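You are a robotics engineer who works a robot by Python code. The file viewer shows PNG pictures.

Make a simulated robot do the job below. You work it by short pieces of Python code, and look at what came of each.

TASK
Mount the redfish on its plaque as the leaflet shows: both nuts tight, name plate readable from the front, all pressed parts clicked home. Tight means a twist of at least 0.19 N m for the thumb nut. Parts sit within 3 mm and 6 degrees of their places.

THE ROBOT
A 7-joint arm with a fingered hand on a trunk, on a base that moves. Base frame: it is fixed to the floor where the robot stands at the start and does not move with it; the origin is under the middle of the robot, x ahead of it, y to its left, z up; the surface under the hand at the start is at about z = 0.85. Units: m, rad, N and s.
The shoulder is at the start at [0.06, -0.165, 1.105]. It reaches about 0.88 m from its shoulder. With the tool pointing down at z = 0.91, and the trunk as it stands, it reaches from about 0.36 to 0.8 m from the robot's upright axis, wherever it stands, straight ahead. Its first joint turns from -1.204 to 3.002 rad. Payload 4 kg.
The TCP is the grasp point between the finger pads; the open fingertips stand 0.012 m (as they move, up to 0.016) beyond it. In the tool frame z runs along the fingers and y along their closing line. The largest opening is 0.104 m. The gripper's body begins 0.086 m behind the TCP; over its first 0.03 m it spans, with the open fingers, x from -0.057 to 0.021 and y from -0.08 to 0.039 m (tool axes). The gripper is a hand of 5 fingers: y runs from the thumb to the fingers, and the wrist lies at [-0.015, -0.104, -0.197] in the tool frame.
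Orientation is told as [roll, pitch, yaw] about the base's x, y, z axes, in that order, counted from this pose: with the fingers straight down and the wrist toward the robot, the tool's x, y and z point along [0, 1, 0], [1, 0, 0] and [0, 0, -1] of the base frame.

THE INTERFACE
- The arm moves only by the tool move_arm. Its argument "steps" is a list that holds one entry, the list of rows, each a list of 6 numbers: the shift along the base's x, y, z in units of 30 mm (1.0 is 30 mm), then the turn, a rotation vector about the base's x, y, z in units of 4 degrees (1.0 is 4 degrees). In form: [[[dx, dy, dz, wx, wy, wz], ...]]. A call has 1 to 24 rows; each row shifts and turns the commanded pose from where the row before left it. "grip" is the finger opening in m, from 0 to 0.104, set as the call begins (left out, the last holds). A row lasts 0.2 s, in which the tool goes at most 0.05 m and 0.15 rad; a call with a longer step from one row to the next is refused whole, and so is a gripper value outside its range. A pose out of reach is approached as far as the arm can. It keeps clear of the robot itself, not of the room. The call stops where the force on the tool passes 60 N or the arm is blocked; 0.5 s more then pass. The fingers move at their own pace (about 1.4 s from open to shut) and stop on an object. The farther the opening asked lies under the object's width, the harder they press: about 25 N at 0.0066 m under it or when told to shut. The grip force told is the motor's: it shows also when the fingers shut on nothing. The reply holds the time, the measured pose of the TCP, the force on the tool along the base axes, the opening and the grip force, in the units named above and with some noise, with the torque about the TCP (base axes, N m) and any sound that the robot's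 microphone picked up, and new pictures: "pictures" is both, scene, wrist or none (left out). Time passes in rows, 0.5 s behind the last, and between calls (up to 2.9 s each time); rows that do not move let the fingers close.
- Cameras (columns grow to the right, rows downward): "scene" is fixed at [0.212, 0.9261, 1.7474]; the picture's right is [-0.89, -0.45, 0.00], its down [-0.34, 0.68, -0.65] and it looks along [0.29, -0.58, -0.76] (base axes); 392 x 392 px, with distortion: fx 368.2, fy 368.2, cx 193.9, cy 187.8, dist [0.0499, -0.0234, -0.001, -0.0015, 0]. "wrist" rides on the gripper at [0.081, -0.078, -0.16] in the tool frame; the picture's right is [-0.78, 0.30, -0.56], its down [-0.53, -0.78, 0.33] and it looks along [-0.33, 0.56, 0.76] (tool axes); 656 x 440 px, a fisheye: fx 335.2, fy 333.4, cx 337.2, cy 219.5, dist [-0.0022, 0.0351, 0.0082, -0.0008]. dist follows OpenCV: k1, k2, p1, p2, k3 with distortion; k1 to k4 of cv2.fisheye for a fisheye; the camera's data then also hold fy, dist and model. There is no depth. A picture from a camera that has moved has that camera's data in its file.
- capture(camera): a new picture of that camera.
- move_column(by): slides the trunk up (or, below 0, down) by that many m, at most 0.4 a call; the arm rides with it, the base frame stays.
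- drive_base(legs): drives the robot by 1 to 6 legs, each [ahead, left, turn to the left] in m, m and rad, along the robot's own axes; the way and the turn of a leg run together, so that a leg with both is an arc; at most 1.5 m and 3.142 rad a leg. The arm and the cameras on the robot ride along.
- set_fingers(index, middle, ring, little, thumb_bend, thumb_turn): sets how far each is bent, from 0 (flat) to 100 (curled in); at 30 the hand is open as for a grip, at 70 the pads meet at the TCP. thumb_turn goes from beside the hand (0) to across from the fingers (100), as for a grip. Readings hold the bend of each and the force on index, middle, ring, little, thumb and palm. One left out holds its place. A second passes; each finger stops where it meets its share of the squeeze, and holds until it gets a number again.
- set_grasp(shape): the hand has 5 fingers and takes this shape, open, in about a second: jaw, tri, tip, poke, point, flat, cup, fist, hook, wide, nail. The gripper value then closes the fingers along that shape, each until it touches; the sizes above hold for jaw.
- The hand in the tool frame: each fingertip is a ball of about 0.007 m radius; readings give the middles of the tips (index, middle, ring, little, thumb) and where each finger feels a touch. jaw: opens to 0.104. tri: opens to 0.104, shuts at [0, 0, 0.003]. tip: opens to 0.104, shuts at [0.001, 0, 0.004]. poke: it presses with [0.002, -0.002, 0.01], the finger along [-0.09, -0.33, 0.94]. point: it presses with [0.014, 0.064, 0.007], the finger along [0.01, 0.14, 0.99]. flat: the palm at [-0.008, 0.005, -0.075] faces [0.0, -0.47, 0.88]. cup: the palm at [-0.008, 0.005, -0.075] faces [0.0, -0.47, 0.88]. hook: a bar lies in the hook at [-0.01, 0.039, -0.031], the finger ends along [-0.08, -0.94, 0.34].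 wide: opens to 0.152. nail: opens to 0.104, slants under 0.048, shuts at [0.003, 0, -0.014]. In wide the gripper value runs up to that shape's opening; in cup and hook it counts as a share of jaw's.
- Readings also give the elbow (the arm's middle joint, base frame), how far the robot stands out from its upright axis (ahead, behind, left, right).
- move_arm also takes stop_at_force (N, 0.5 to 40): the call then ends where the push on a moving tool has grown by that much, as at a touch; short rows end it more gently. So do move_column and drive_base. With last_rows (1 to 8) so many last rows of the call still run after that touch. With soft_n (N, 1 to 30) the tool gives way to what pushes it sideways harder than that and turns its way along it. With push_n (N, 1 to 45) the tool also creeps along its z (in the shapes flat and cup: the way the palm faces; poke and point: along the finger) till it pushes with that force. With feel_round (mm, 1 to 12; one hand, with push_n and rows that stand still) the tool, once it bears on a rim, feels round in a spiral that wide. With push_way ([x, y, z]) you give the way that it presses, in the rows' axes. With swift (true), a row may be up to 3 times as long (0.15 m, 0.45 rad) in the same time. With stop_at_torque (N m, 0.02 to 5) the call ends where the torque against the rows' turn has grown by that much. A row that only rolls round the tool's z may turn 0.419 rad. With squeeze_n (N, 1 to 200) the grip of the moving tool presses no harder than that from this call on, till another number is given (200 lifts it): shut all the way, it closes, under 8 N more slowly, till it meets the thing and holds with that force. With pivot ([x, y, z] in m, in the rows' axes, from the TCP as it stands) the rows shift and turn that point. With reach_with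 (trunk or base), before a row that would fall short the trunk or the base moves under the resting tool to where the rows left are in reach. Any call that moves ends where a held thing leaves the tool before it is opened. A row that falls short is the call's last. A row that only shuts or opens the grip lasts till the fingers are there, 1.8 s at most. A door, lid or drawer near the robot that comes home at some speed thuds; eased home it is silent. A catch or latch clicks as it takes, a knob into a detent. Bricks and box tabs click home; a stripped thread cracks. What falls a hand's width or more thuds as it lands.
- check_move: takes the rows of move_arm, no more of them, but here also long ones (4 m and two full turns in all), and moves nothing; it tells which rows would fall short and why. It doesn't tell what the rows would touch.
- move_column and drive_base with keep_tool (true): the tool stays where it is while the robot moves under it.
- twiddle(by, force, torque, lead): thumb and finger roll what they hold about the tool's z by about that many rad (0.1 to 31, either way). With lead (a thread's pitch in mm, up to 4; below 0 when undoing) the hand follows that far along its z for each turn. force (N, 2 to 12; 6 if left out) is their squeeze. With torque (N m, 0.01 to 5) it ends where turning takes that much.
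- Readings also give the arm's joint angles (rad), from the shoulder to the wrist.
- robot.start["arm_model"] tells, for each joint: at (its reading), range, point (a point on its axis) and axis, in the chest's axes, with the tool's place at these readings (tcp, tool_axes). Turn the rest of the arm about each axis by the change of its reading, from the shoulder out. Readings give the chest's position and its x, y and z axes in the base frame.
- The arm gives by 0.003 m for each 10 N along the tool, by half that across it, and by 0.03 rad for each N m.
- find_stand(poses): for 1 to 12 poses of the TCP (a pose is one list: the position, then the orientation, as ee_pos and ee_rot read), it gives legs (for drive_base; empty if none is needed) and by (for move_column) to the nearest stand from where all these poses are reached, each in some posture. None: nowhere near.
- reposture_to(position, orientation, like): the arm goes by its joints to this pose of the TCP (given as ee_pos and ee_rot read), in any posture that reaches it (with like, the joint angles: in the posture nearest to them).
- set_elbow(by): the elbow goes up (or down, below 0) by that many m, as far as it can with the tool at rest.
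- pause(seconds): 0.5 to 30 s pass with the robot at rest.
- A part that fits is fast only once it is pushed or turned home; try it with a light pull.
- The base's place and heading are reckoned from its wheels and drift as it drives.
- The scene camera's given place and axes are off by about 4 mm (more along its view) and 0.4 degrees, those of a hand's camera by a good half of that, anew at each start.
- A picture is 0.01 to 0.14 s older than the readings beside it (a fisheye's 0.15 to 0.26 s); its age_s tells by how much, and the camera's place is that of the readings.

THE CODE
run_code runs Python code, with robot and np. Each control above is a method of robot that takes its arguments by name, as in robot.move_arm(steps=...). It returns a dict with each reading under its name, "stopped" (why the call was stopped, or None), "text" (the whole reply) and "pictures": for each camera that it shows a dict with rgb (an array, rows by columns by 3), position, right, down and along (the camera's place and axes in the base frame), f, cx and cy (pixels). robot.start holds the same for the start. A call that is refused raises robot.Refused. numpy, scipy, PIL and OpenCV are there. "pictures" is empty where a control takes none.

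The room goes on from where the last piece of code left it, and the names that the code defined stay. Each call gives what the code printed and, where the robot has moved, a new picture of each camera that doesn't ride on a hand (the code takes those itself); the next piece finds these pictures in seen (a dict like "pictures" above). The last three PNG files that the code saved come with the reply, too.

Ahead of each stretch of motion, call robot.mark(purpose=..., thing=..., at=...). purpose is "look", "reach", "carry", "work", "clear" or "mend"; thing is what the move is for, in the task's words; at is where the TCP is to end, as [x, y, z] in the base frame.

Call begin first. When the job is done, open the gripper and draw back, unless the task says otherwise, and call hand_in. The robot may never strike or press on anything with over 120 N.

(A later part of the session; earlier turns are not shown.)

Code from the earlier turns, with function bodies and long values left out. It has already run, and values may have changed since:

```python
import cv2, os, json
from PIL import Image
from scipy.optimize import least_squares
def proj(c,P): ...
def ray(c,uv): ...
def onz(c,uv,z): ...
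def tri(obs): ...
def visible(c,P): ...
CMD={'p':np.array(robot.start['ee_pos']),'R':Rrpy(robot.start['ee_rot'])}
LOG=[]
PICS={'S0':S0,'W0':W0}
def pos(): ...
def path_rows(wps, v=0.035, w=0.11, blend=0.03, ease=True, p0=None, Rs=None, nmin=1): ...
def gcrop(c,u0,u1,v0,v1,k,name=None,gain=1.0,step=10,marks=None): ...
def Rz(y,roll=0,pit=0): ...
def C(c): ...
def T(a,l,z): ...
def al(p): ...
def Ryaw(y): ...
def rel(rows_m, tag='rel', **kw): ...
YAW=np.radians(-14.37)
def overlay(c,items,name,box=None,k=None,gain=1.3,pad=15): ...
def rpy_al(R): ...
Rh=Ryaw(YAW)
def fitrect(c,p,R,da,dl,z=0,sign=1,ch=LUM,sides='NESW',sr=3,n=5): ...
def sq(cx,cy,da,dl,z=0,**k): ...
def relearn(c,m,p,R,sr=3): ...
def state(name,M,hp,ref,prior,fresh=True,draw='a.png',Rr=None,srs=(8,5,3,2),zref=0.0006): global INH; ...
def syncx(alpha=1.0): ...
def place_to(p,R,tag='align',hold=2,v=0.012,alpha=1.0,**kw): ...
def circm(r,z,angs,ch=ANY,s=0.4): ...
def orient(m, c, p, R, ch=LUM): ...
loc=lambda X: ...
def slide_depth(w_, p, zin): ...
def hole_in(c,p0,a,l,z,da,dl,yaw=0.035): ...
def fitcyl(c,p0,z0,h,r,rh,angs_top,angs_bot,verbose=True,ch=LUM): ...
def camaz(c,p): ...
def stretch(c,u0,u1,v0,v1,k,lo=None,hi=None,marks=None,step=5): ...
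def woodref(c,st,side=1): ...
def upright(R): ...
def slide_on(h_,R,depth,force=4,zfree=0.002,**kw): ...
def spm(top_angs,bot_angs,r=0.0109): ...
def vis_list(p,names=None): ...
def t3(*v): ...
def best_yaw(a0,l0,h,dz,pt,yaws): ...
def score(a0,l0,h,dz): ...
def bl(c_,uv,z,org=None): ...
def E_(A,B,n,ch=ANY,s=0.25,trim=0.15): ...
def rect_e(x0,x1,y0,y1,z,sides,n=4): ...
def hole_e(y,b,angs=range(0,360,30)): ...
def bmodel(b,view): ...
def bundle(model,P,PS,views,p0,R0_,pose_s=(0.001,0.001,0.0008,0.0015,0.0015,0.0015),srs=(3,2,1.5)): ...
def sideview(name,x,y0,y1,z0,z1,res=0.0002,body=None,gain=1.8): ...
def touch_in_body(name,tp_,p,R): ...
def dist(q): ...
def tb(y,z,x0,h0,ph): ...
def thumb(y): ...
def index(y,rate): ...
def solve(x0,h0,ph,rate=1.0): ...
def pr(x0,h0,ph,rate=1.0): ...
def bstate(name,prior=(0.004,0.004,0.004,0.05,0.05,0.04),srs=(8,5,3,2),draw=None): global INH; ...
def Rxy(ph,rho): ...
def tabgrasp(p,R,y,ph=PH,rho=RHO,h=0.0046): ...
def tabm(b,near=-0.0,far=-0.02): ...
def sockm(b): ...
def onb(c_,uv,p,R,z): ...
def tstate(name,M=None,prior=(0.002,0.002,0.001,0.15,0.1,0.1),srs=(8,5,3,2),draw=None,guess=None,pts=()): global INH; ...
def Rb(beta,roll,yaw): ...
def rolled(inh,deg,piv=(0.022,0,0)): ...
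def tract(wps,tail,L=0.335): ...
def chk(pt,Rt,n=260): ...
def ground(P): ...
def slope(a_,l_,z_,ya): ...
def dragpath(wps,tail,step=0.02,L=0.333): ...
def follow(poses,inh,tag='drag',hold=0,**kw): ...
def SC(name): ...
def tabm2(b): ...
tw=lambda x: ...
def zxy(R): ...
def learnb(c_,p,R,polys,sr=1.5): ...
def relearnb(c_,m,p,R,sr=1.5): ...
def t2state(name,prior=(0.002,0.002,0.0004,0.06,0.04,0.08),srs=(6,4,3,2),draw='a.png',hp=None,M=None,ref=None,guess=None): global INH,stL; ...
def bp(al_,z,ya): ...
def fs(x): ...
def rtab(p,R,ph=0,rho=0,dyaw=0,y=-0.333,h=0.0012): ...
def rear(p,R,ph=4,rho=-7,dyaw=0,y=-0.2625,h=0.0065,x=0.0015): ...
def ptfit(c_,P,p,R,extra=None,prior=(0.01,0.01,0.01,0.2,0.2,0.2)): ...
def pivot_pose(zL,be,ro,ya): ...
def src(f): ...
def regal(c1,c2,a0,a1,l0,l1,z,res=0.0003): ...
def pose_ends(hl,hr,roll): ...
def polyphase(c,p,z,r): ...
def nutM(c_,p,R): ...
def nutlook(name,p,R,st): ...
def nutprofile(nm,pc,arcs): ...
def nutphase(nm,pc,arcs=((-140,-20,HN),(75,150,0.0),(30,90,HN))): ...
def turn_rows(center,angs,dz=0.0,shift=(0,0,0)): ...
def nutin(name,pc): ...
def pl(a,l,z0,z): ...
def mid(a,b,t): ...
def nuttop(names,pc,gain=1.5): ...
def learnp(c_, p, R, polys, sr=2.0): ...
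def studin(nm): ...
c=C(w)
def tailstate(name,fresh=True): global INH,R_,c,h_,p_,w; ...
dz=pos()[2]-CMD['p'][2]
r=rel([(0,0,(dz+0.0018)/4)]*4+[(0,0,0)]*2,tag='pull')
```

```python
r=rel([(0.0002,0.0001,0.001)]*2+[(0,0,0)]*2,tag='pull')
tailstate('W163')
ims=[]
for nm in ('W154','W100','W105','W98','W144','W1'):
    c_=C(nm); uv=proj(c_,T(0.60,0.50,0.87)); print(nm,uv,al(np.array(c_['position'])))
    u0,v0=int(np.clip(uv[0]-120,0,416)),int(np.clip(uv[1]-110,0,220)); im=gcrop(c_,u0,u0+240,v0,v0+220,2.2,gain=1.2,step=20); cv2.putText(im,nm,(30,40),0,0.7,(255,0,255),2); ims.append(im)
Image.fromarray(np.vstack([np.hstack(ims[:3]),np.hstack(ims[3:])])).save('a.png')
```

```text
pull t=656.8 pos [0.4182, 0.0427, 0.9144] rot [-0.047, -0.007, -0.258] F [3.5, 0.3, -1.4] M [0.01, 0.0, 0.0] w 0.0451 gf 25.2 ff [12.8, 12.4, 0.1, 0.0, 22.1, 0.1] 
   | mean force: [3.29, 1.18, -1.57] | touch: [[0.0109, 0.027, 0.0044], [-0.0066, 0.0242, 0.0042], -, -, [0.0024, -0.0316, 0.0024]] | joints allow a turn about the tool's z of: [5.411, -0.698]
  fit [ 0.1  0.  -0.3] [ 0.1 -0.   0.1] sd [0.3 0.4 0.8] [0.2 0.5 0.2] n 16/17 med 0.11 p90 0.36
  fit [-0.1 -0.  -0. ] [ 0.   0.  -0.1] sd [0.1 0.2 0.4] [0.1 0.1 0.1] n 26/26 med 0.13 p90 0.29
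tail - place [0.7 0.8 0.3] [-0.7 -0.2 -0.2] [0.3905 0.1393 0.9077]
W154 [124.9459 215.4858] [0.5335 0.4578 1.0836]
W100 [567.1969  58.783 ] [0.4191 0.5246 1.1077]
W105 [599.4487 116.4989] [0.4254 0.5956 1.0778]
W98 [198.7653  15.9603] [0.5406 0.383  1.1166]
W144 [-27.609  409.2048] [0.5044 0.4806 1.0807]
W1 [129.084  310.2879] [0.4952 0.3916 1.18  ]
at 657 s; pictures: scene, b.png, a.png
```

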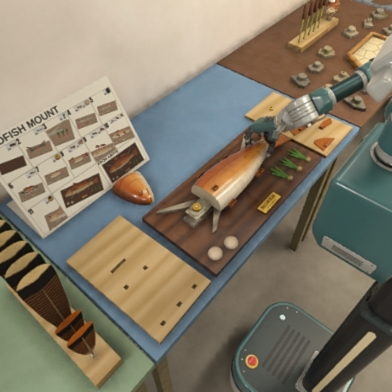

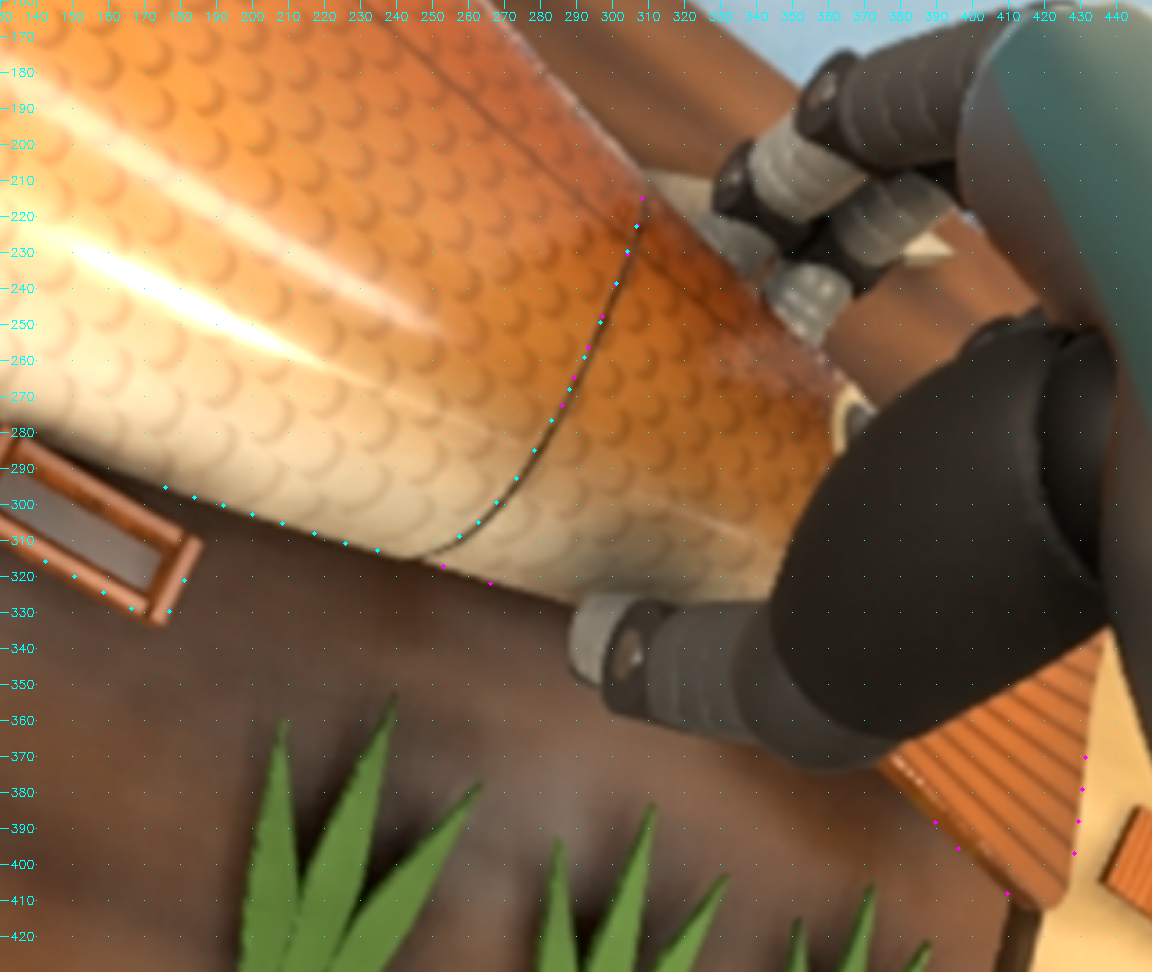

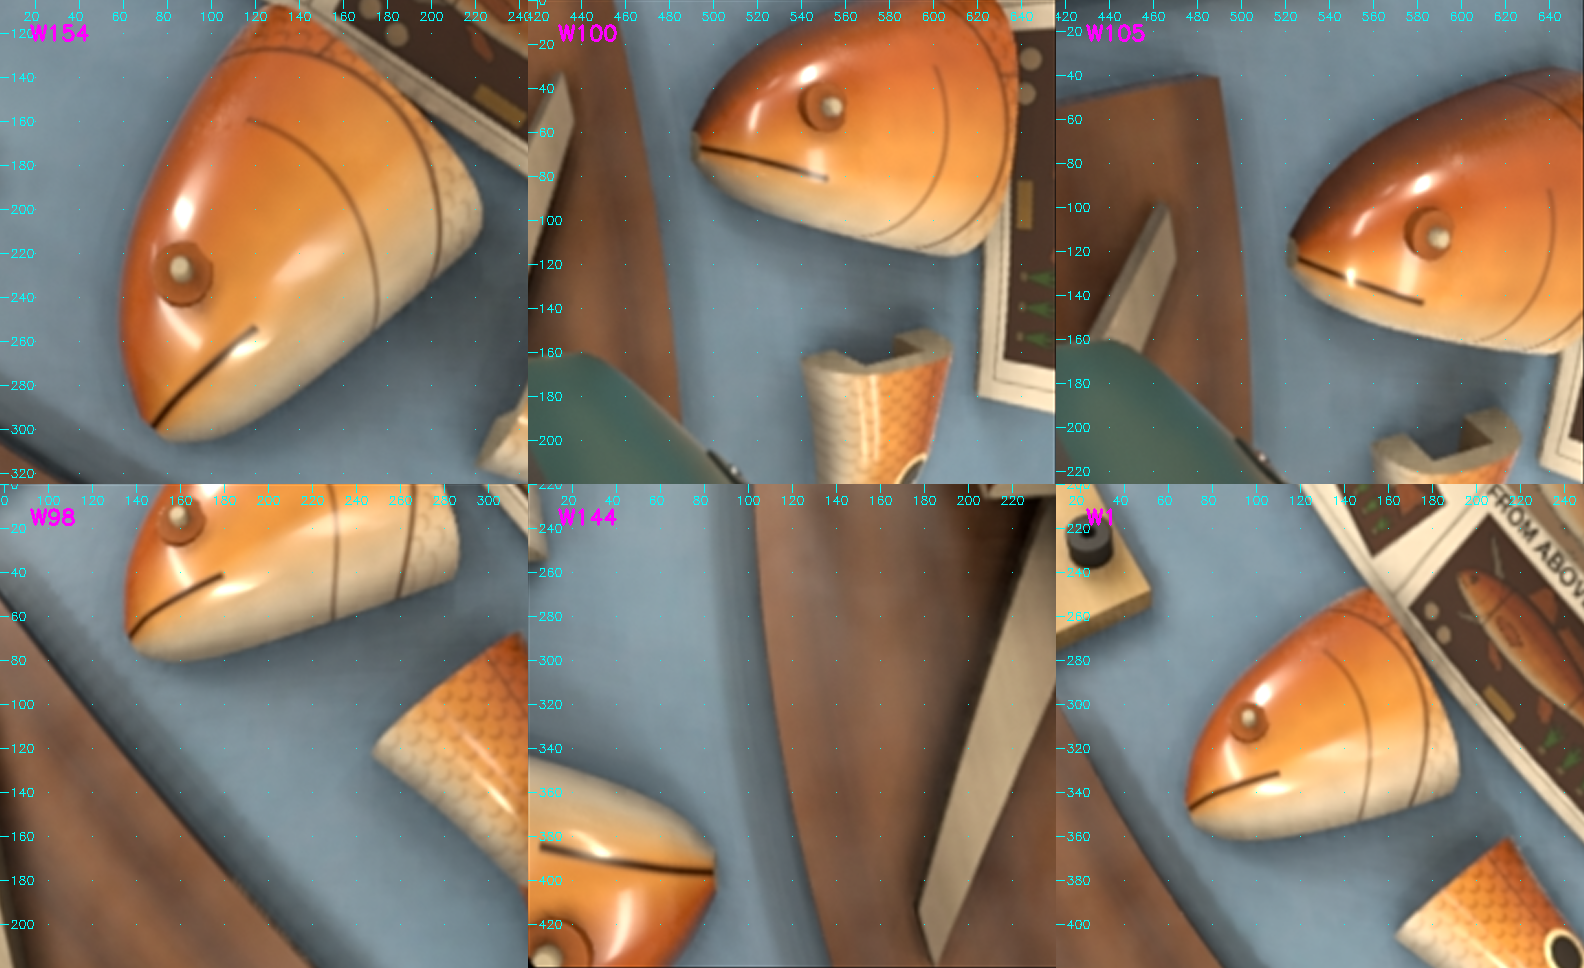

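```python
cand=[]
for k in PICS:
    if k[0]=='W' and int(k[1:])>=84:
        c_=C(k); P=np.array([T(0.535,0.49,0.855),T(0.665,0.445,0.85),T(0.665,0.555,0.85),T(0.66,0.5,0.897)]); vv=visible(c_,P)
        if vv.sum()>=2: cand.append(k); print(k,vv,al(np.array(c_['position'])).round(3))
gcrop(C('W154'),40,240,90,320,4.5,'a.png',gain=1.2,step=10)
gcrop(C('W155'),40,280,40,310,4,'b.png',gain=1.2,step=10)
gcrop(C('W105'),510,656,20,180,6.5,'c.png',gain=1.2,step=10);
```

```text
W93 [ True  True False False] [0.519 0.424 1.064]
W96 [ True  True False False] [0.507 0.414 1.049]
W97 [ True  True False False] [0.509 0.414 1.049]
W98 [ True  True False False] [0.541 0.383 1.117]
W100 [ True  True False  True] [0.419 0.525 1.108]
W101 [ True  True False False] [0.438 0.56  1.061]
W102 [ True  True False False] [0.436 0.564 1.061]
W103 [ True  True False False] [0.432 0.568 1.063]
W104 [ True  True False False] [0.43  0.571 1.064]
W105 [ True  True  True False] [0.425 0.596 1.078]
W106 [ True  True  True False] [0.421 0.598 1.062]
W107 [ True  True False False] [0.42  0.601 1.054]
W108 [ True  True False False] [0.407 0.624 1.05 ]
W109 [ True  True False False] [0.478 0.284 1.14 ]
W112 [ True  True False False] [0.412 0.281 1.061]
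W113 [ True  True False False] [0.412 0.281 1.061]
W139 [False False  True  True] [0.288 0.498 1.101]
W140 [False False  True  True] [0.291 0.5   1.083]
W141 [False False  True  True] [0.289 0.499 1.076]
W142 [False False  True  True] [0.289 0.499 1.068]
W143 [False False  True  True] [0.29  0.5   1.067]
W145 [False False  True  True] [0.286 0.492 1.086]
W146 [False False  True  True] [0.287 0.494 1.066]
W147 [False False  True  True] [0.29  0.49  1.067]
W148 [ True  True  True  True] [0.326 0.541 1.072]
W149 [False False  True  True] [0.291 0.494 1.072]
W150 [False False  True  True] [0.289 0.495 1.064]
W151 [False False  True  True] [0.29  0.494 1.064]
W152 [ True  True  True  True] [0.299 0.519 1.07 ]
W153 [ True  True  True  True] [0.299 0.519 1.07 ]
W154 [ True  True  True  True] [0.534 0.458 1.084]
W155 [ True  True  True  True] [0.534 0.459 1.023]
W156 [ True  True  True  True] [0.534 0.459 1.025]
W157 [ True  True  True  True] [0.533 0.458 1.039]
at 657 s; pictures: a.png, b.png, c.png
```

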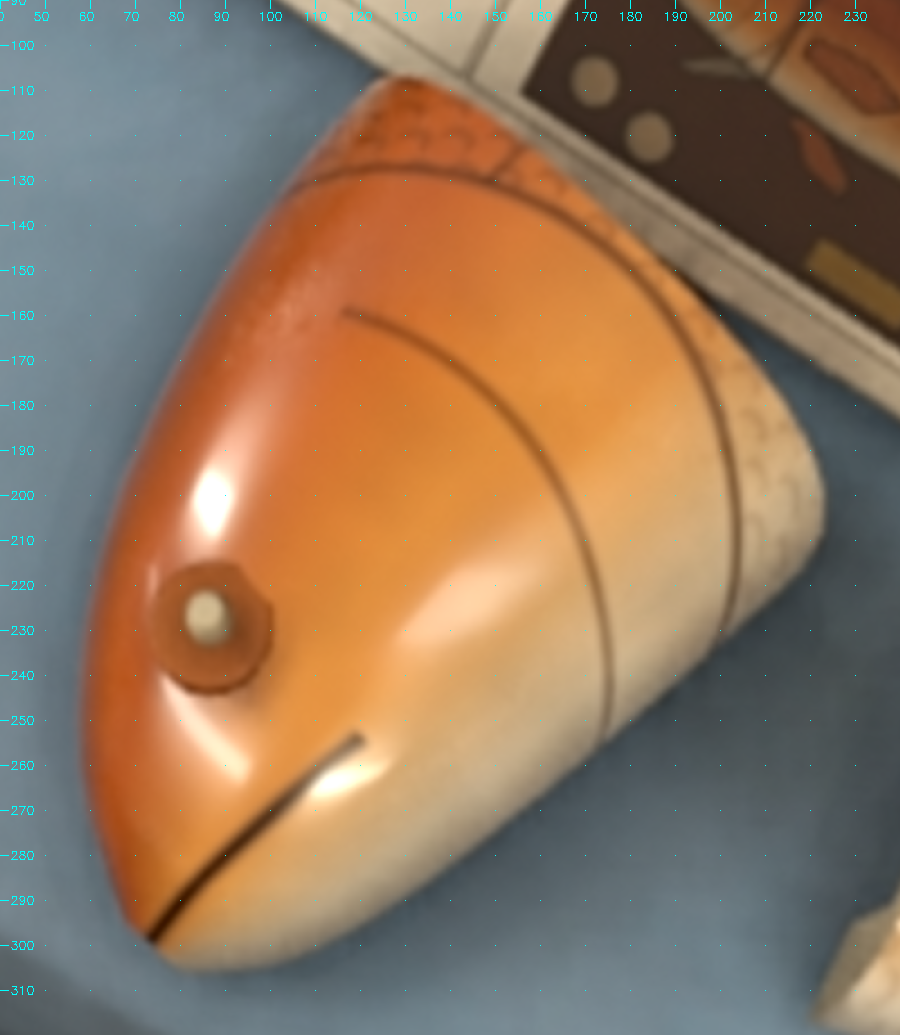

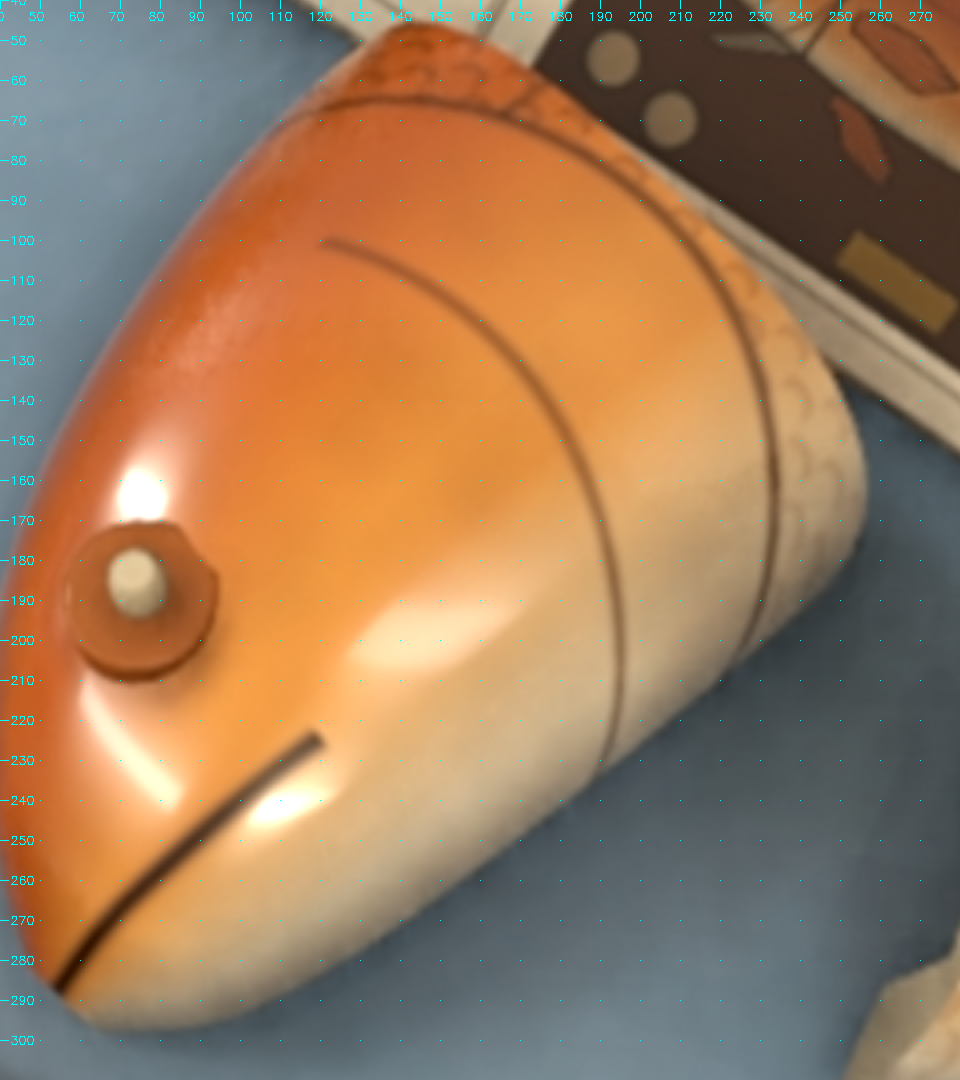

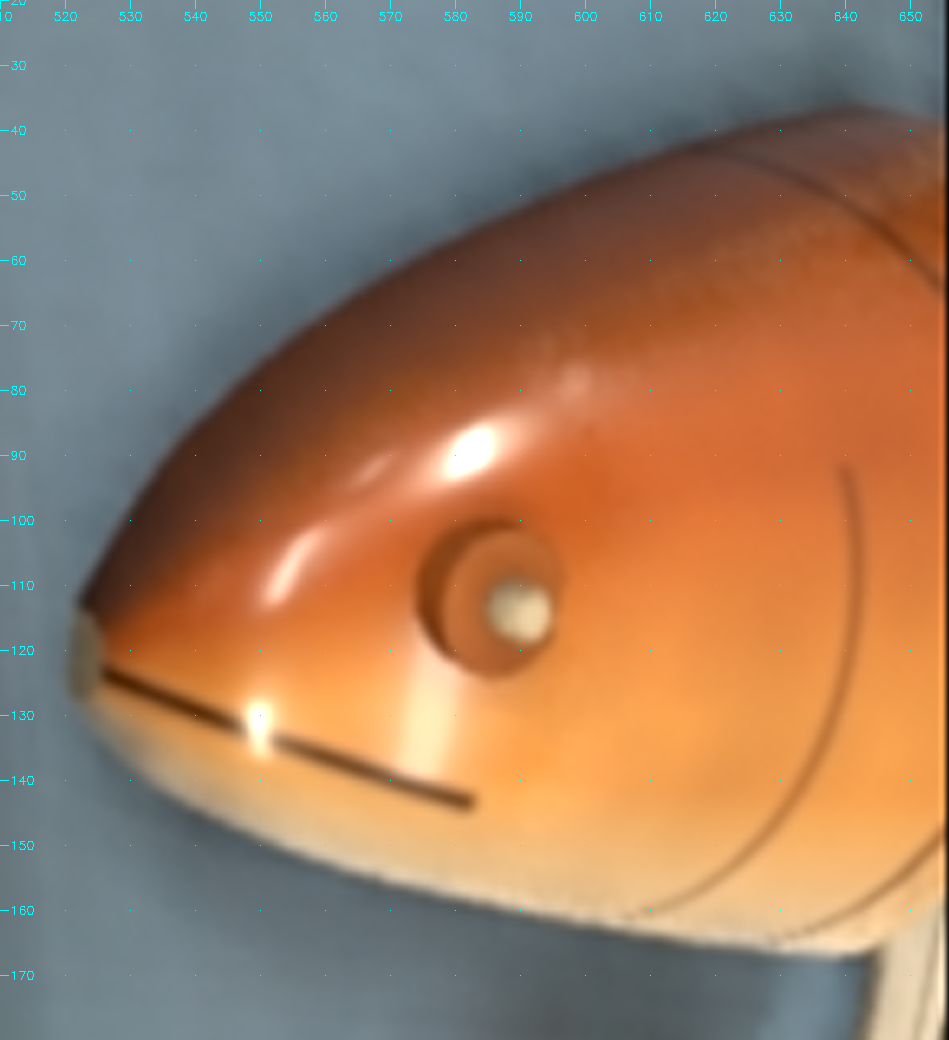

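```python
gcrop(C('W100'),480,656,0,130,6,'a.png',gain=1.2,step=10)
c_=C('W148'); uv=proj(c_,T(0.60,0.50,0.87)); print(uv); gcrop(c_,uv[0]-80,uv[0]+80,max(0,uv[1]-70),uv[1]+70,6,'b.png',gain=1.3,step=10)
c_=C('W109'); gcrop(c_,130,300,0,90,6,'c.png',gain=1.3,step=10);
```

```text
[321.4496  84.0064]
at 657 s; pictures: a.png, b.png, c.png
```

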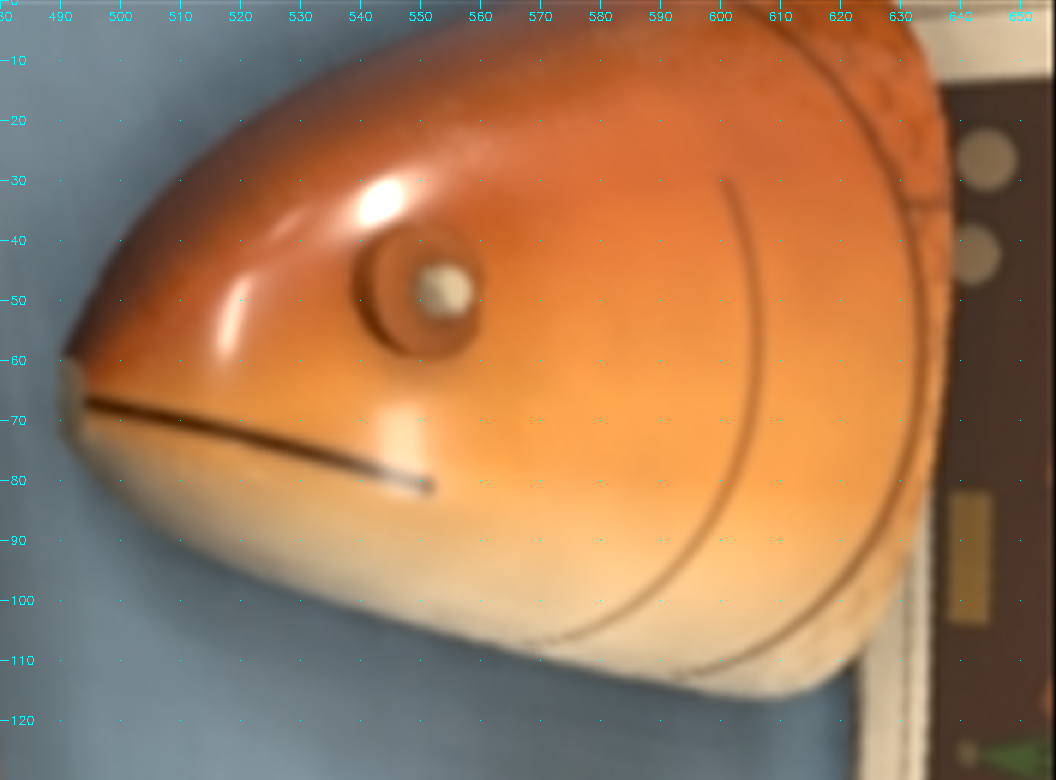

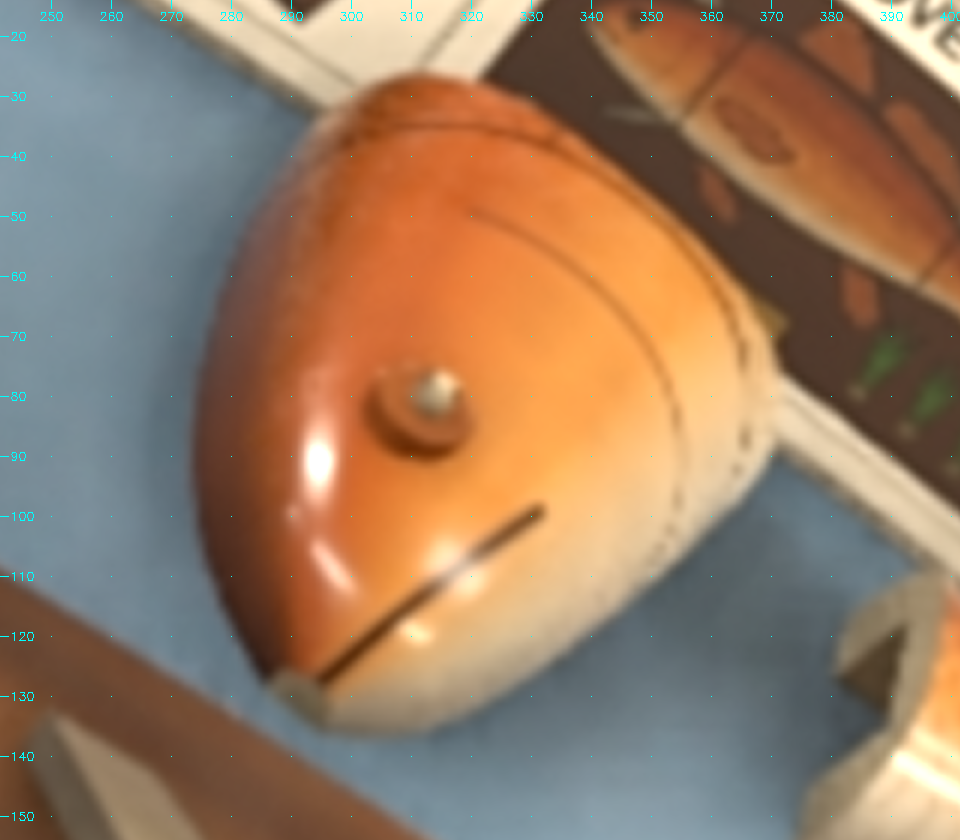

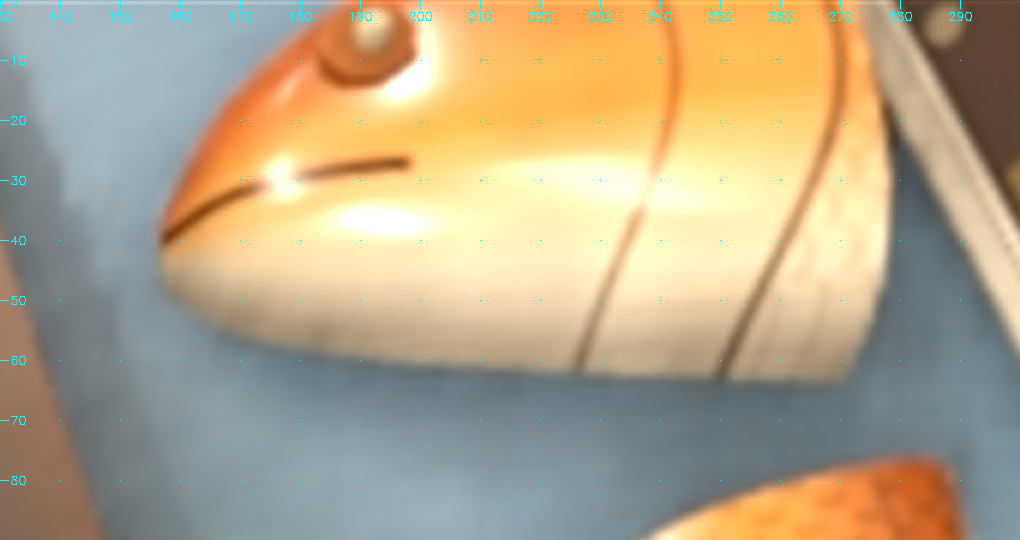

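```python
LM={'peg':{'W154':(85.3,225.5),'W155':(73,182.7),'W105':(591.5,114.5),'W100':(556,48.5),'W148':(315,78),'W109':(193,3.5)},
'mend':{'W154':(120.7,254),'W155':(120.5,224.3),'W105':(583,143.5),'W100':(552.5,81.3),'W148':(332,99),'W109':(198.3,27)},
'mnose':{'W154':(73.3,299),'W155':(54,287.7),'W105':(525.7,123.3),'W100':(494,67),'W148':(294.5,128),'W109':(157,40.3)},
'gill':{'W154':(116,159),'W155':(120.5,100.3),'W105':(639.5,91),'W100':(601,29),'W148':(319,48.5)},
'latx':{'W154':(148.5,129.8),'W155':(164.5,68.7),'W100':(631,33.7),'W148':(331,38.5)},
'latb':{'W154':(156.5,122),'W155':(174,61),'W100':(638.3,33.7)}}
HV=['W154','W155','W105','W100','W148','W109']
P0={k:tri([(C(v),uv) for v,uv in o.items()]) for k,o in LM.items()}
for k in P0: print(k,al(P0[k][0]),np.array(P0[k][1]).tolist())
SIL={'W154':[[(124,110),(112,123),(100,139),(85,161),(72,187),(63,212),(58.5,238),(59,262),(63,282),(68,293)],[(80,305),(92,305.5),(108,302),(125,293),(145,279),(170,258),(195,237),(215,220),(222,210),(223,199),(217,184),(203,164),(185,146),(165,129),(145,113),(131,106.5)]],
'W155':[[(136,50),(120,63),(100,83),(82,106),(65,134),(52,162),(43,188)],[(64,296),(80,298),(100,294),(122,283),(150,264),(180,242),(210,217),(240,192),(253,177),(256.5,163),(252,145),(240,122),(222,99),(200,78),(178,61),(157,48),(144,44)]],
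'W105':[[(522.5,111),(530,98),(542,83),(556,69),(575,57),(595,48),(615,42),(640,36),(652,38)],[(524,131),(535,141),(550,149),(570,155.5),(595,160.5),(620,164.5),(640,167)]],
'W100':[[(491.5,57),(497,45),(507,32),(520,20),(537,9),(553,2)],[(494,77),(503,86),(518,94.5),(540,102),(565,108),(590,113.5),(608,116.5),(620,113),(628,102),(633.5,85),(637,60),(638.5,35),(636,15),(631,4)]],
'W148':[[(311,26),(302,29),(293,37),(284,51),(277,68),(273.5,88),(275,105),(280,118),(285,126)],[(298,136),(309,136.5),(320,133),(335,123),(350,111),(363,100),(370,90),(371.5,79),(367,66),(356,53),(342,40),(328,30),(318,26.5)]],
'W109':[[(186,1),(175,9),(165,21),(158,34)],[(159,48),(167,54),(182,58.5),(205,61),(230,62.5),(255,63.5),(268,63.5)],[(273,58),(277,45),(278.7,30),(277,15),(273.5,3)]]}
def snap2d(c_,P,sr=2.5):
    P=np.array(P,float); Tn=np.gradient(P,axis=0); Tn/=np.linalg.norm(Tn,axis=1)[:,None]; N=np.c_[-Tn[:,1],Tn[:,0]]; s=np.arange(-sr-1,sr+1.01,0.25); out=[]
    img=c_['rgb'].astype(np.float32)
    for p,t,n in zip(P,Tn,N):
        G=p+s[:,None,None]*n+np.array([-1.5,0,1.5])[None,:,None]*t
        v=cv2.remap(img,G[...,0].astype(np.float32),G[...,1].astype(np.float32),cv2.INTER_CUBIC).mean(1); g=np.linalg.norm(v[8:]-v[:-8],axis=1); i=np.argmax(g)
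        out.append(p+n*s[4+i])
    return np.array(out)
SILS={v:np.vstack([snap2d(C(v),P) for P in SIL[v]]) for v in SIL}
from scipy.interpolate import PchipInterpolator
KN=np.array([0,0.2,0.4,0.6,0.75,0.88,0.96,1.0])
def headF(X,hp):
    L=hp['L']; t=np.clip(X[...,1]/L,0,1); be=PchipInterpolator(KN,hp['be'])(t); do=PchipInterpolator(KN,hp['do'])(t); h=PchipInterpolator(KN,hp['h'])(t)
    cx=(be+do)/2; w_=np.maximum((do-be)/2,1e-3); n=hp['n']; u=np.abs(X[...,0]-cx)/w_; v=np.maximum(X[...,2],0)/np.maximum(h,1e-3)
    rr=(u**n+v**n)**(1/n); rad=np.hypot(X[...,0]-cx,np.maximum(X[...,2],0)); d=rad*(1-1/np.maximum(rr,1e-3))
    return np.maximum.reduce([d,-X[...,1],X[...,1]-L,-X[...,2]])
x0=np.r_[0.667,0.5,0.0,0.135,2.7,[-0.054,-0.050,-0.045,-0.040,-0.034,-0.027,-0.019,-0.015],[0.054,0.050,0.044,0.035,0.026,0.014,0.003,-0.002],[0.048,0.046,0.042,0.036,0.03,0.021,0.013,0.006],np.zeros(3*len(HV)),np.concatenate([P0[k][0] for k in LM])]
def unp(x):
    hp=dict(L=x[3],n=x[4],be=x[5:13],do=x[13:21],h=x[21:29]); return T(x[0],x[1],0.85),Rh@Ryaw(np.pi/2+x[2]),hp,x[29:29+3*len(HV)].reshape(-1,3),x[29+3*len(HV):].reshape(-1,3)
RAY={v:ray(C(v),SILS[v]) for v in HV}; CP={v:np.array(C(v)['position']) for v in HV}
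def fH(x,det=False):
    p,R,hp,dv,LP=unp(x); o=[]
    for j,v in enumerate(HV):
        cp=CP[v]+dv[j]; zz=np.linspace(0.847,0.902,140); t=(zz[None,:]-cp[2])/RAY[v][:,2:3]
        X=(cp+t[...,None]*RAY[v][:,None,:]-p)@R; F=headF(X,hp); o.append(-0.0001*np.log(np.exp(-(F-F.min(1,keepdims=True))/0.0001).mean(1)*140)*0+F.min(1))
    if det: return o
    r=np.concatenate(o)/0.0004
    lm=np.concatenate([(proj(C(v),LP[i]-dv[HV.index(v)])-np.array(uv))/0.6 for i,k in enumerate(LM) for v,uv in LM[k].items()])
    surf=headF((LP[1:]-p)@R,hp)/0.0005
    reg=np.r_[dv.ravel()/0.001,(hp['be'][0]+hp['do'][0])/1e-4,(hp['n']-2.7)/0.3,np.diff(hp['h'],2)/0.01,((LP[5]-p)@R)[1]/0.0005,(((LP[2]-p)@R)[1]-hp['L'])/0.0005]
    return np.r_[r,lm,surf,reg]
sc=np.r_[1e-3,1e-3,0.01,1e-3,0.1,np.full(len(x0)-5,1e-3)]
sH=least_squares(fH,x0,x_scale=sc,diff_step=None,loss='soft_l1',max_nfev=40)
pH,RH,HP,dvH,LPH=unp(sH.x); print(al(pH),rpy_al(RH),{k:np.round(np.array(v)*(1e3 if k!='n' else 1),1) for k,v in HP.items()}); print((dvH*1e3).round(1))
print([np.round(np.std(o)*1e3,2) for o in fH(sH.x,True)]); LMH={k:(LPH[i]-pH)@RH for i,k in enumerate(LM)}; print({k:(v*1e3).round(1) for k,v in LMH.items()})
```

```text
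peg [0.5755 0.5116 0.8901] [[0.3, 1.1], [2.4, -3.0], [-0.4, 0.5], [-0.4, -1.5], [0.5, -0.2], [-1.0, 0.3]]
mend [0.5743 0.4869 0.8823] [[-0.3, 0.7], [1.2, -3.0], [-0.9, 0.8], [-0.3, -1.2], [0.5, -0.4], [-0.4, 0.6]]
mnose [0.5383 0.5018 0.8588] [[-0.4, 1.2], [1.2, -2.7], [-0.8, 0.5], [0.4, -1.1], [0.5, -0.1], [-0.5, 0.4]]
gill [0.6199 0.5221 0.8903] [[-0.8, 0.6], [1.8, -2.3], [-0.4, 0.4], [-0.6, -1.2], [0.5, 0.5]]
latx [0.6484 0.5172 0.8927] [[-0.6, 1.2], [2.4, -1.1], [-1.3, -1.8], [0.9, -0.1]]
latb [0.6543 0.5159 0.8957] [[-1.3, 1.6], [2.8, -1.9], [-0.5, -0.6]]
[0.655  0.4992 0.85  ] [ 0.   0.  80.8] {'L': np.float64(115.3), 'n': np.float64(2.6), 'be': array([-54.9, -52.7, -48.7, -43.7, -39.1, -33.1, -26.1, -22.2]), 'do': array([54.9, 49.7, 42.4, 32.6, 22.8, 11.5, -0.8, -8.6]), 'h': array([43.2, 42.1, 38.2, 34.5, 29.7, 18.5,  7.9,  6.8])}
[[-0.7  0.1  0.2]
 [ 1.5 -0.3 -0.5]
 [-0.6  0.5 -0.9]
 [ 0.7  0.9 -1.8]
 [ 0.4 -0.2 -1.3]
 [-0.3 -0.9 -0.1]]
[np.float64(0.29), np.float64(0.28), np.float64(0.63), np.float64(0.89), np.float64(0.53), np.float64(0.89)]
{'peg': array([ 0. , 80.4, 38.8]), 'mend': array([-24.7,  77.2,  30.5]), 'mnose': array([-15.7, 115.4,   7. ]), 'gill': array([17.5, 37.6, 38.5]), 'latx': array([17.3,  8.9, 41.8]), 'latb': array([18.6, -0. , 41.1])}
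at 657 s; pictures: none, as the robot has not moved
```

```python
print(al(onz(C('W109'),(270.5,63.5),0.85)),al(onz(C('W105'),(640,35.8),0.85)),al(onz(C('W98'),(284,35),0.85)))
def headpts(hp,ys=None):
    out=[]
    for t in (ys if ys is not None else np.linspace(0,1,9)):
        be=PchipInterpolator(KN,hp['be'])(t); do=PchipInterpolator(KN,hp['do'])(t); h=PchipInterpolator(KN,hp['h'])(t); an=np.linspace(0,np.pi,25)
        out.append(np.c_[(be+do)/2+(do-be)/2*np.sign(np.cos(an))*np.abs(np.cos(an))**(2/hp['n']),np.full(25,t*hp['L']),h*np.sin(an)**(2/hp['n'])])
    return np.vstack(out)
sH=least_squares(fH,sH.x,x_scale=sc,loss='soft_l1',max_nfev=60,diff_step=None)
pH,RH,HP,dvH,LPH=unp(sH.x); print(sH.cost,al(pH),rpy_al(RH),{k:np.round(np.array(v)*(1e3 if k!='n' else 1),1) for k,v in HP.items()})
for v,o in zip(HV,fH(sH.x,True)): print(v,(o*1e3).round(1).tolist())
ims=[]
for j,v in enumerate(HV):
    X=headpts(HP)@RH.T+pH-dvH[j]; uv=proj(C(v),X); m_=(uv.max(0)+uv.min(0))/2; hw=max(np.ptp(uv,axis=0))/2+12
    im=overlay(C(v),[X],None,box=(m_[0]-hw,m_[0]+hw,m_[1]-hw,m_[1]+hw),k=500/(2*hw),gain=1.1); ims.append(cv2.resize(im,(500,500)))
Image.fromarray(np.vstack([np.hstack(ims[:3]),np.hstack(ims[3:])])).save('a.png')
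```

```text
[0.6447 0.4454 0.85  ] [0.6602 0.5532 0.85  ] [0.6489 0.4507 0.85  ]
73.87924126352848 [0.655  0.4992 0.85  ] [ 0.   0.  80.8] {'L': np.float64(115.3), 'n': np.float64(2.6), 'be': array([-54.9, -52.7, -48.7, -43.7, -39.1, -33.1, -26.1, -22.2]), 'do': array([54.9, 49.7, 42.4, 32.6, 22.8, 11.5, -0.8, -8.6]), 'h': array([43.2, 42.1, 38.2, 34.5, 29.7, 18.5,  7.9,  6.8])}
W154 [0.9, -0.2, -0.2, -0.4, -0.3, -0.1, -0.4, 0.1, -0.4, 0.0, 0.1, 0.1, 0.0, -0.0, -0.0, -0.1, -0.2, 0.1, -0.2, -0.3, -0.3, -0.3, -0.3, -0.0, 0.1, 0.6]
W155 [0.3, 0.7, -0.1, -0.2, -0.2, -0.2, -0.2, -0.2, 0.1, 0.4, 0.2, 0.1, -0.0, -0.2, 0.2, -0.3, -0.2, -0.2, -0.1, -0.1, 0.5, 0.1, 0.2, 0.7]
W105 [0.0, 0.2, -0.2, 0.2, 0.2, 0.1, 0.2, 0.3, -0.7, -2.2, -0.0, -0.1, 0.2, 0.2, 0.1, 0.7]
W100 [0.0, 0.2, 0.1, 0.2, 0.2, 3.3, 0.2, -1.7, -0.2, -0.1, 0.1, -0.2, 0.1, -0.2, 1.4, 0.5, -0.3, -0.1, 0.0, -0.1]
W148 [0.1, -1.0, -0.2, 0.2, 0.1, 0.2, 0.0, 0.2, 0.2, 0.3, -0.2, 0.0, -0.1, -0.6, 0.1, -0.1, 2.1, -0.2, 0.1, -0.2, 0.3, -0.3]
W109 [2.5, -0.2, 0.3, 0.0, -2.2, -0.0, -0.0, 0.2, 0.1, 0.3, 0.4, -0.4, -0.1, 0.4, -0.0, -1.0]
at 657 s; pictures: a.png
```

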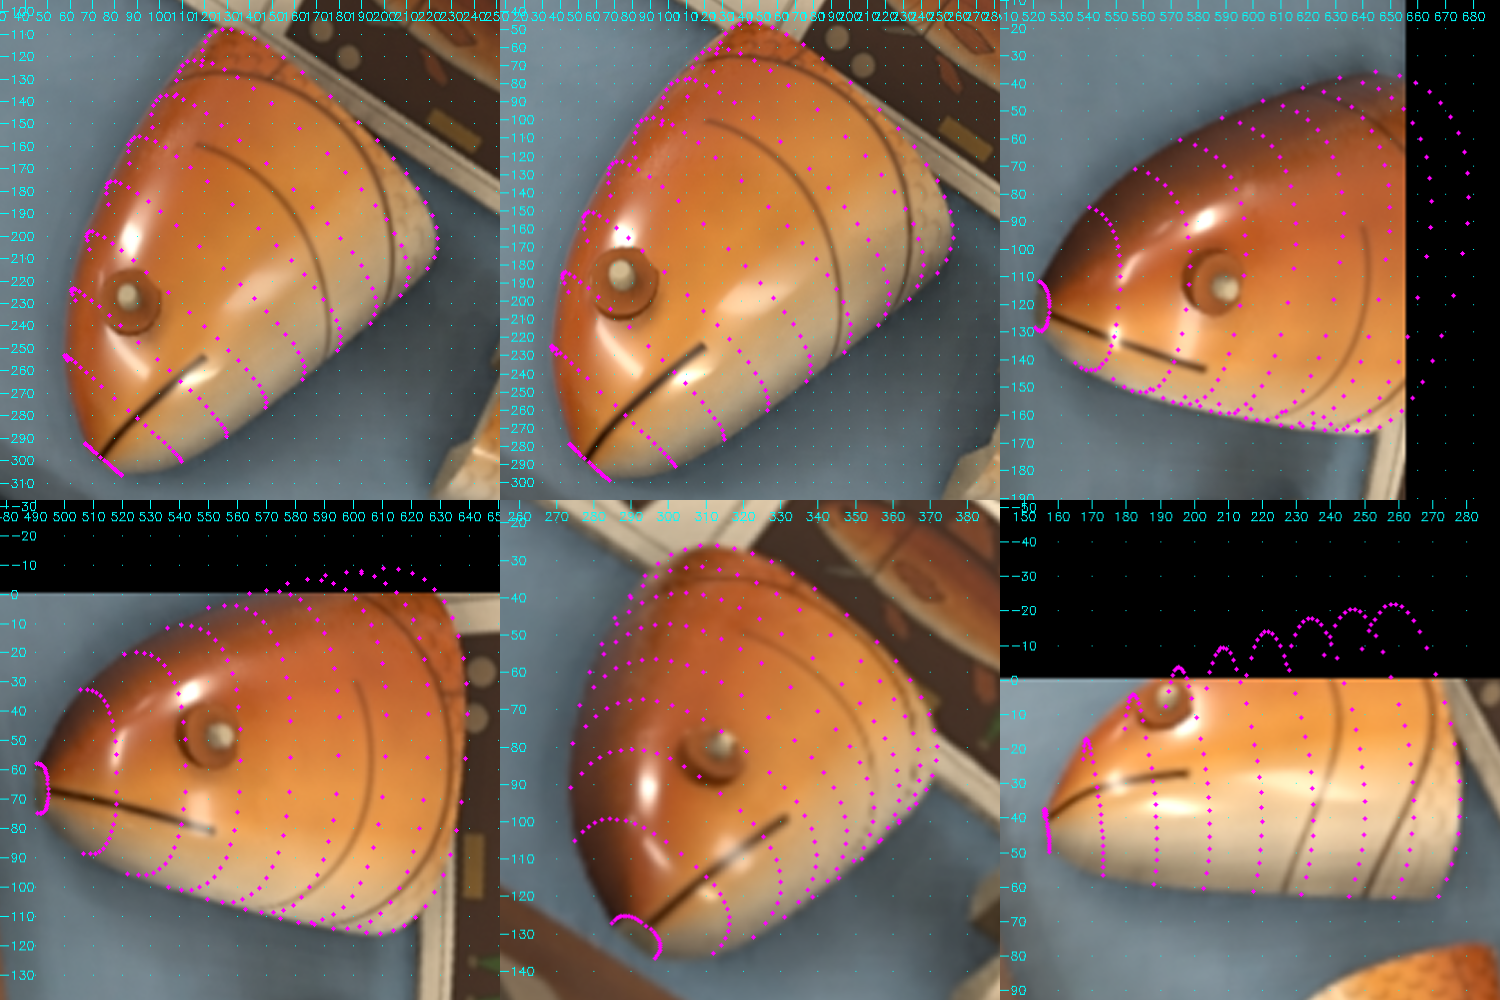

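```python
ims=[sideview(n,0.001,-0.08,0.0,-0.07,0.02,res=0.0002,gain=2.0) for n in ('W154','W117','W113')]
Image.fromarray(np.hstack(ims)).save('a.png')
for n in ('W154','W117','W113','W155'): print(n,PICS[n]['r']['gripper_width'],PICS[n]['r']['fingertips'],PICS[n]['r']['bend'])
for tag,r_ in LOG:
    if r_.get('touch') is not None and r_['gripper_width']>0.07 and any(t is not None for t in r_['touch']) and r_['t']<345: print(tag,r_['t'],r_['shape'],r_['gripper_width'],r_['fingertips'][0],r_['touch'][0],r_['fingertips'][4],r_['touch'][4])
```

```text
W154 0.0981 [[0.008, 0.0581, 0.0028], [-0.0089, 0.0512, 0.0059], [-0.0247, -0.007, -0.0553], [-0.0367, -0.0084, -0.0619], [0.001, -0.0578, 0.0021]] [31.0, 35.0, 95.0, 96.0, 32.0, 97.0]
W117 0.0999 [[-0.0001, 0.0539, 0.0041], [-0.0092, -0.0035, -0.0465], [-0.0256, -0.007, -0.0567], [-0.0373, -0.0078, -0.0615], [0.0001, -0.0591, 0.0022]] [32.0, 92.0, 95.0, 96.0, 33.0, 98.0]
W113 0.0768 [[0.0089, 0.0466, 0.0036], [-0.009, 0.0424, 0.0037], [-0.025, -0.0046, -0.0652], [-0.0372, -0.0052, -0.0698], [0.0007, -0.045, 0.0037]] [40.0, 43.0, 100.0, 100.0, 40.0, 99.0]
W155 0.076 [[0.0091, 0.0444, 0.0038], [-0.009, 0.0443, 0.004], [-0.0259, -0.0065, -0.0552], [-0.0367, -0.0084, -0.0619], [0.0002, -0.0452, 0.0028]] [42.0, 42.0, 95.0, 96.0, 40.0, 99.0]
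grip 265.9 wide 0.1155 [0.0063, 0.0621, -0.0002] [0.008, 0.0538, -0.0147] [0.0004, -0.0649, -0.0024] [0.0007, -0.0591, -0.0026]
grip 267.1 wide 0.1123 [0.0056, 0.061, 0.0005] [0.008, 0.0535, -0.016] [0.0, -0.0639, -0.0011] [0.0007, -0.0596, -0.0025]
lift 268.5 wide 0.111 [0.0056, 0.061, 0.0005] [0.0063, 0.0536, -0.0153] [0.001, -0.0635, -0.001] [0.0012, -0.0594, -0.0012]
down 275.0 wide 0.1392 [0.0058, 0.0766, -0.0094] None [-0.0003, -0.0778, -0.0092] [-0.0023, -0.0546, -0.0255]
close 278.0 wide 0.1105 [0.0062, 0.0604, 0.0015] [0.0068, 0.0499, -0.0138] [-0.0001, -0.0639, -0.0021] [-0.0004, -0.0605, -0.0013]
test lift 279.5 wide 0.1075 [0.0064, 0.0614, 0.0017] [0.007, 0.0512, -0.0133] [0.0014, -0.0634, 0.0007] [0.0006, -0.0586, 0.0007]
pause 281.0 wide 0.1082 [0.0059, 0.0576, 0.003] [0.0084, 0.0463, -0.0092] [-0.003, -0.0625, -0.0009] [-0.0014, -0.058, 0.002]
drag 282.5 wide 0.104 [0.0054, 0.0561, 0.0033] [0.0061, 0.0516, 0.0052] [-0.0006, -0.0619, -0.0003] [0.0003, -0.0569, 0.003]
sink 287.0 wide 0.1424 [0.0057, 0.0782, -0.0098] [0.0071, 0.0736, -0.0064] [0.0003, -0.0782, -0.009] None
fingers 288.2 fingers 0.1252 [0.0066, 0.0777, -0.01] [0.0068, 0.0762, -0.0041] [-0.0156, -0.0603, -0.0014] [-0.0132, -0.0537, -0.0108]
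fingers 289.4 fingers 0.1388 [0.0086, 0.0828, -0.0128] None [-0.017, -0.0686, -0.005] [-0.012, -0.0546, -0.02]
down 340.1 tri 0.0946 [0.0077, 0.0539, 0.0048] None [0.0005, -0.0546, 0.0029] None
grip 341.6 tri 0.0765 [0.0084, 0.0469, 0.0038] [0.0092, 0.0419, 0.0041] [0.0007, -0.045, 0.0037] [0.0013, -0.041, 0.004]
level 343.6 tri 0.0768 [0.0089, 0.0466, 0.0036] [0.0105, 0.0419, 0.0039] [0.0007, -0.045, 0.0037] [0.0018, -0.0404, 0.0046]
at 657 s; pictures: a.png
```

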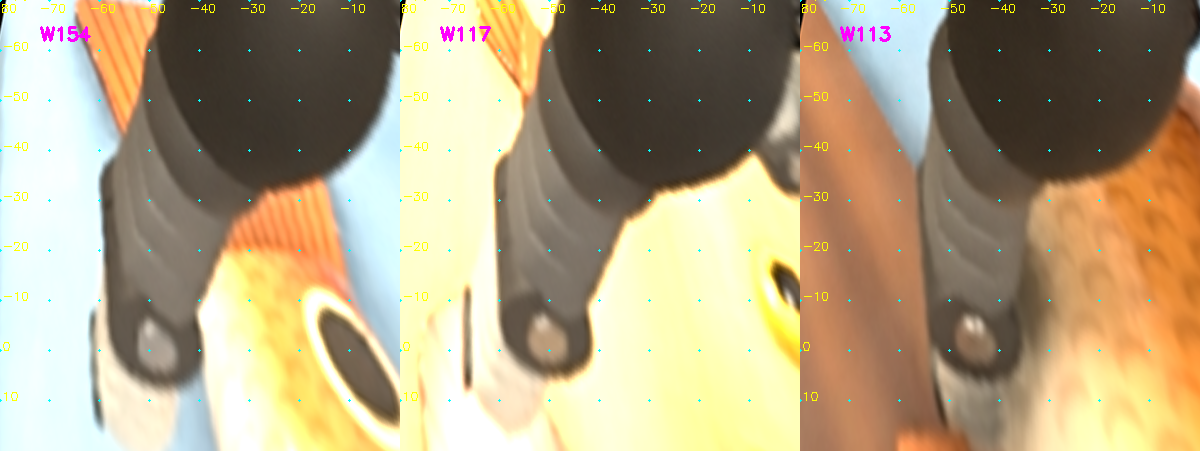

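```python
yH=np.radians(81.2); RH=Rh@Ryaw(yH)
Rg=Rz(YAW+yH+np.radians(5)); gh=pH+RH@np.array([-0.0021,0.040,0.012]); print(al(gh))
robot.mark(purpose="clear",thing="tail",at=[float(x) for x in pos()+[0,0,0.05]])
syncx(0.5); p0=CMD['p'].copy()
wps=[(p0+[0,0,0.06],None),(T(0.52,0.33,0.98),Rz(YAW+np.radians(40))),(gh+[0,0,0.095],Rg),(gh+[0,0,0.062],Rg)]
rows,_,_=path_rows(wps,0.035,0.14,0.025,True,nmin=1); print(len(rows),robot.check_move(steps=[rows+[[0,0,-0.062/0.03,0,0,0]]])['text'])
```

```text
[0.6151 0.5032 0.862 ]
17 would fall short: row 11, 12, 13, 14, 15, 16, 17, 18 (row 11: joint 7 at its end (1 is at the shoulder); short by 0.006 m and 0.035 rad; another posture of the arm reaches the last pose; with reach_with the robot looks for a place from which the rows are in reach)
fingertips at the last pose, as now bent (base frame): [[0.721, 0.368, 0.858], [0.736, 0.36, 0.858], [0.742, 0.323, 0.927], [0.753, 0.319, 0.932], [0.708, 0.302, 0.859]]
at 657 s; pictures: scene
```

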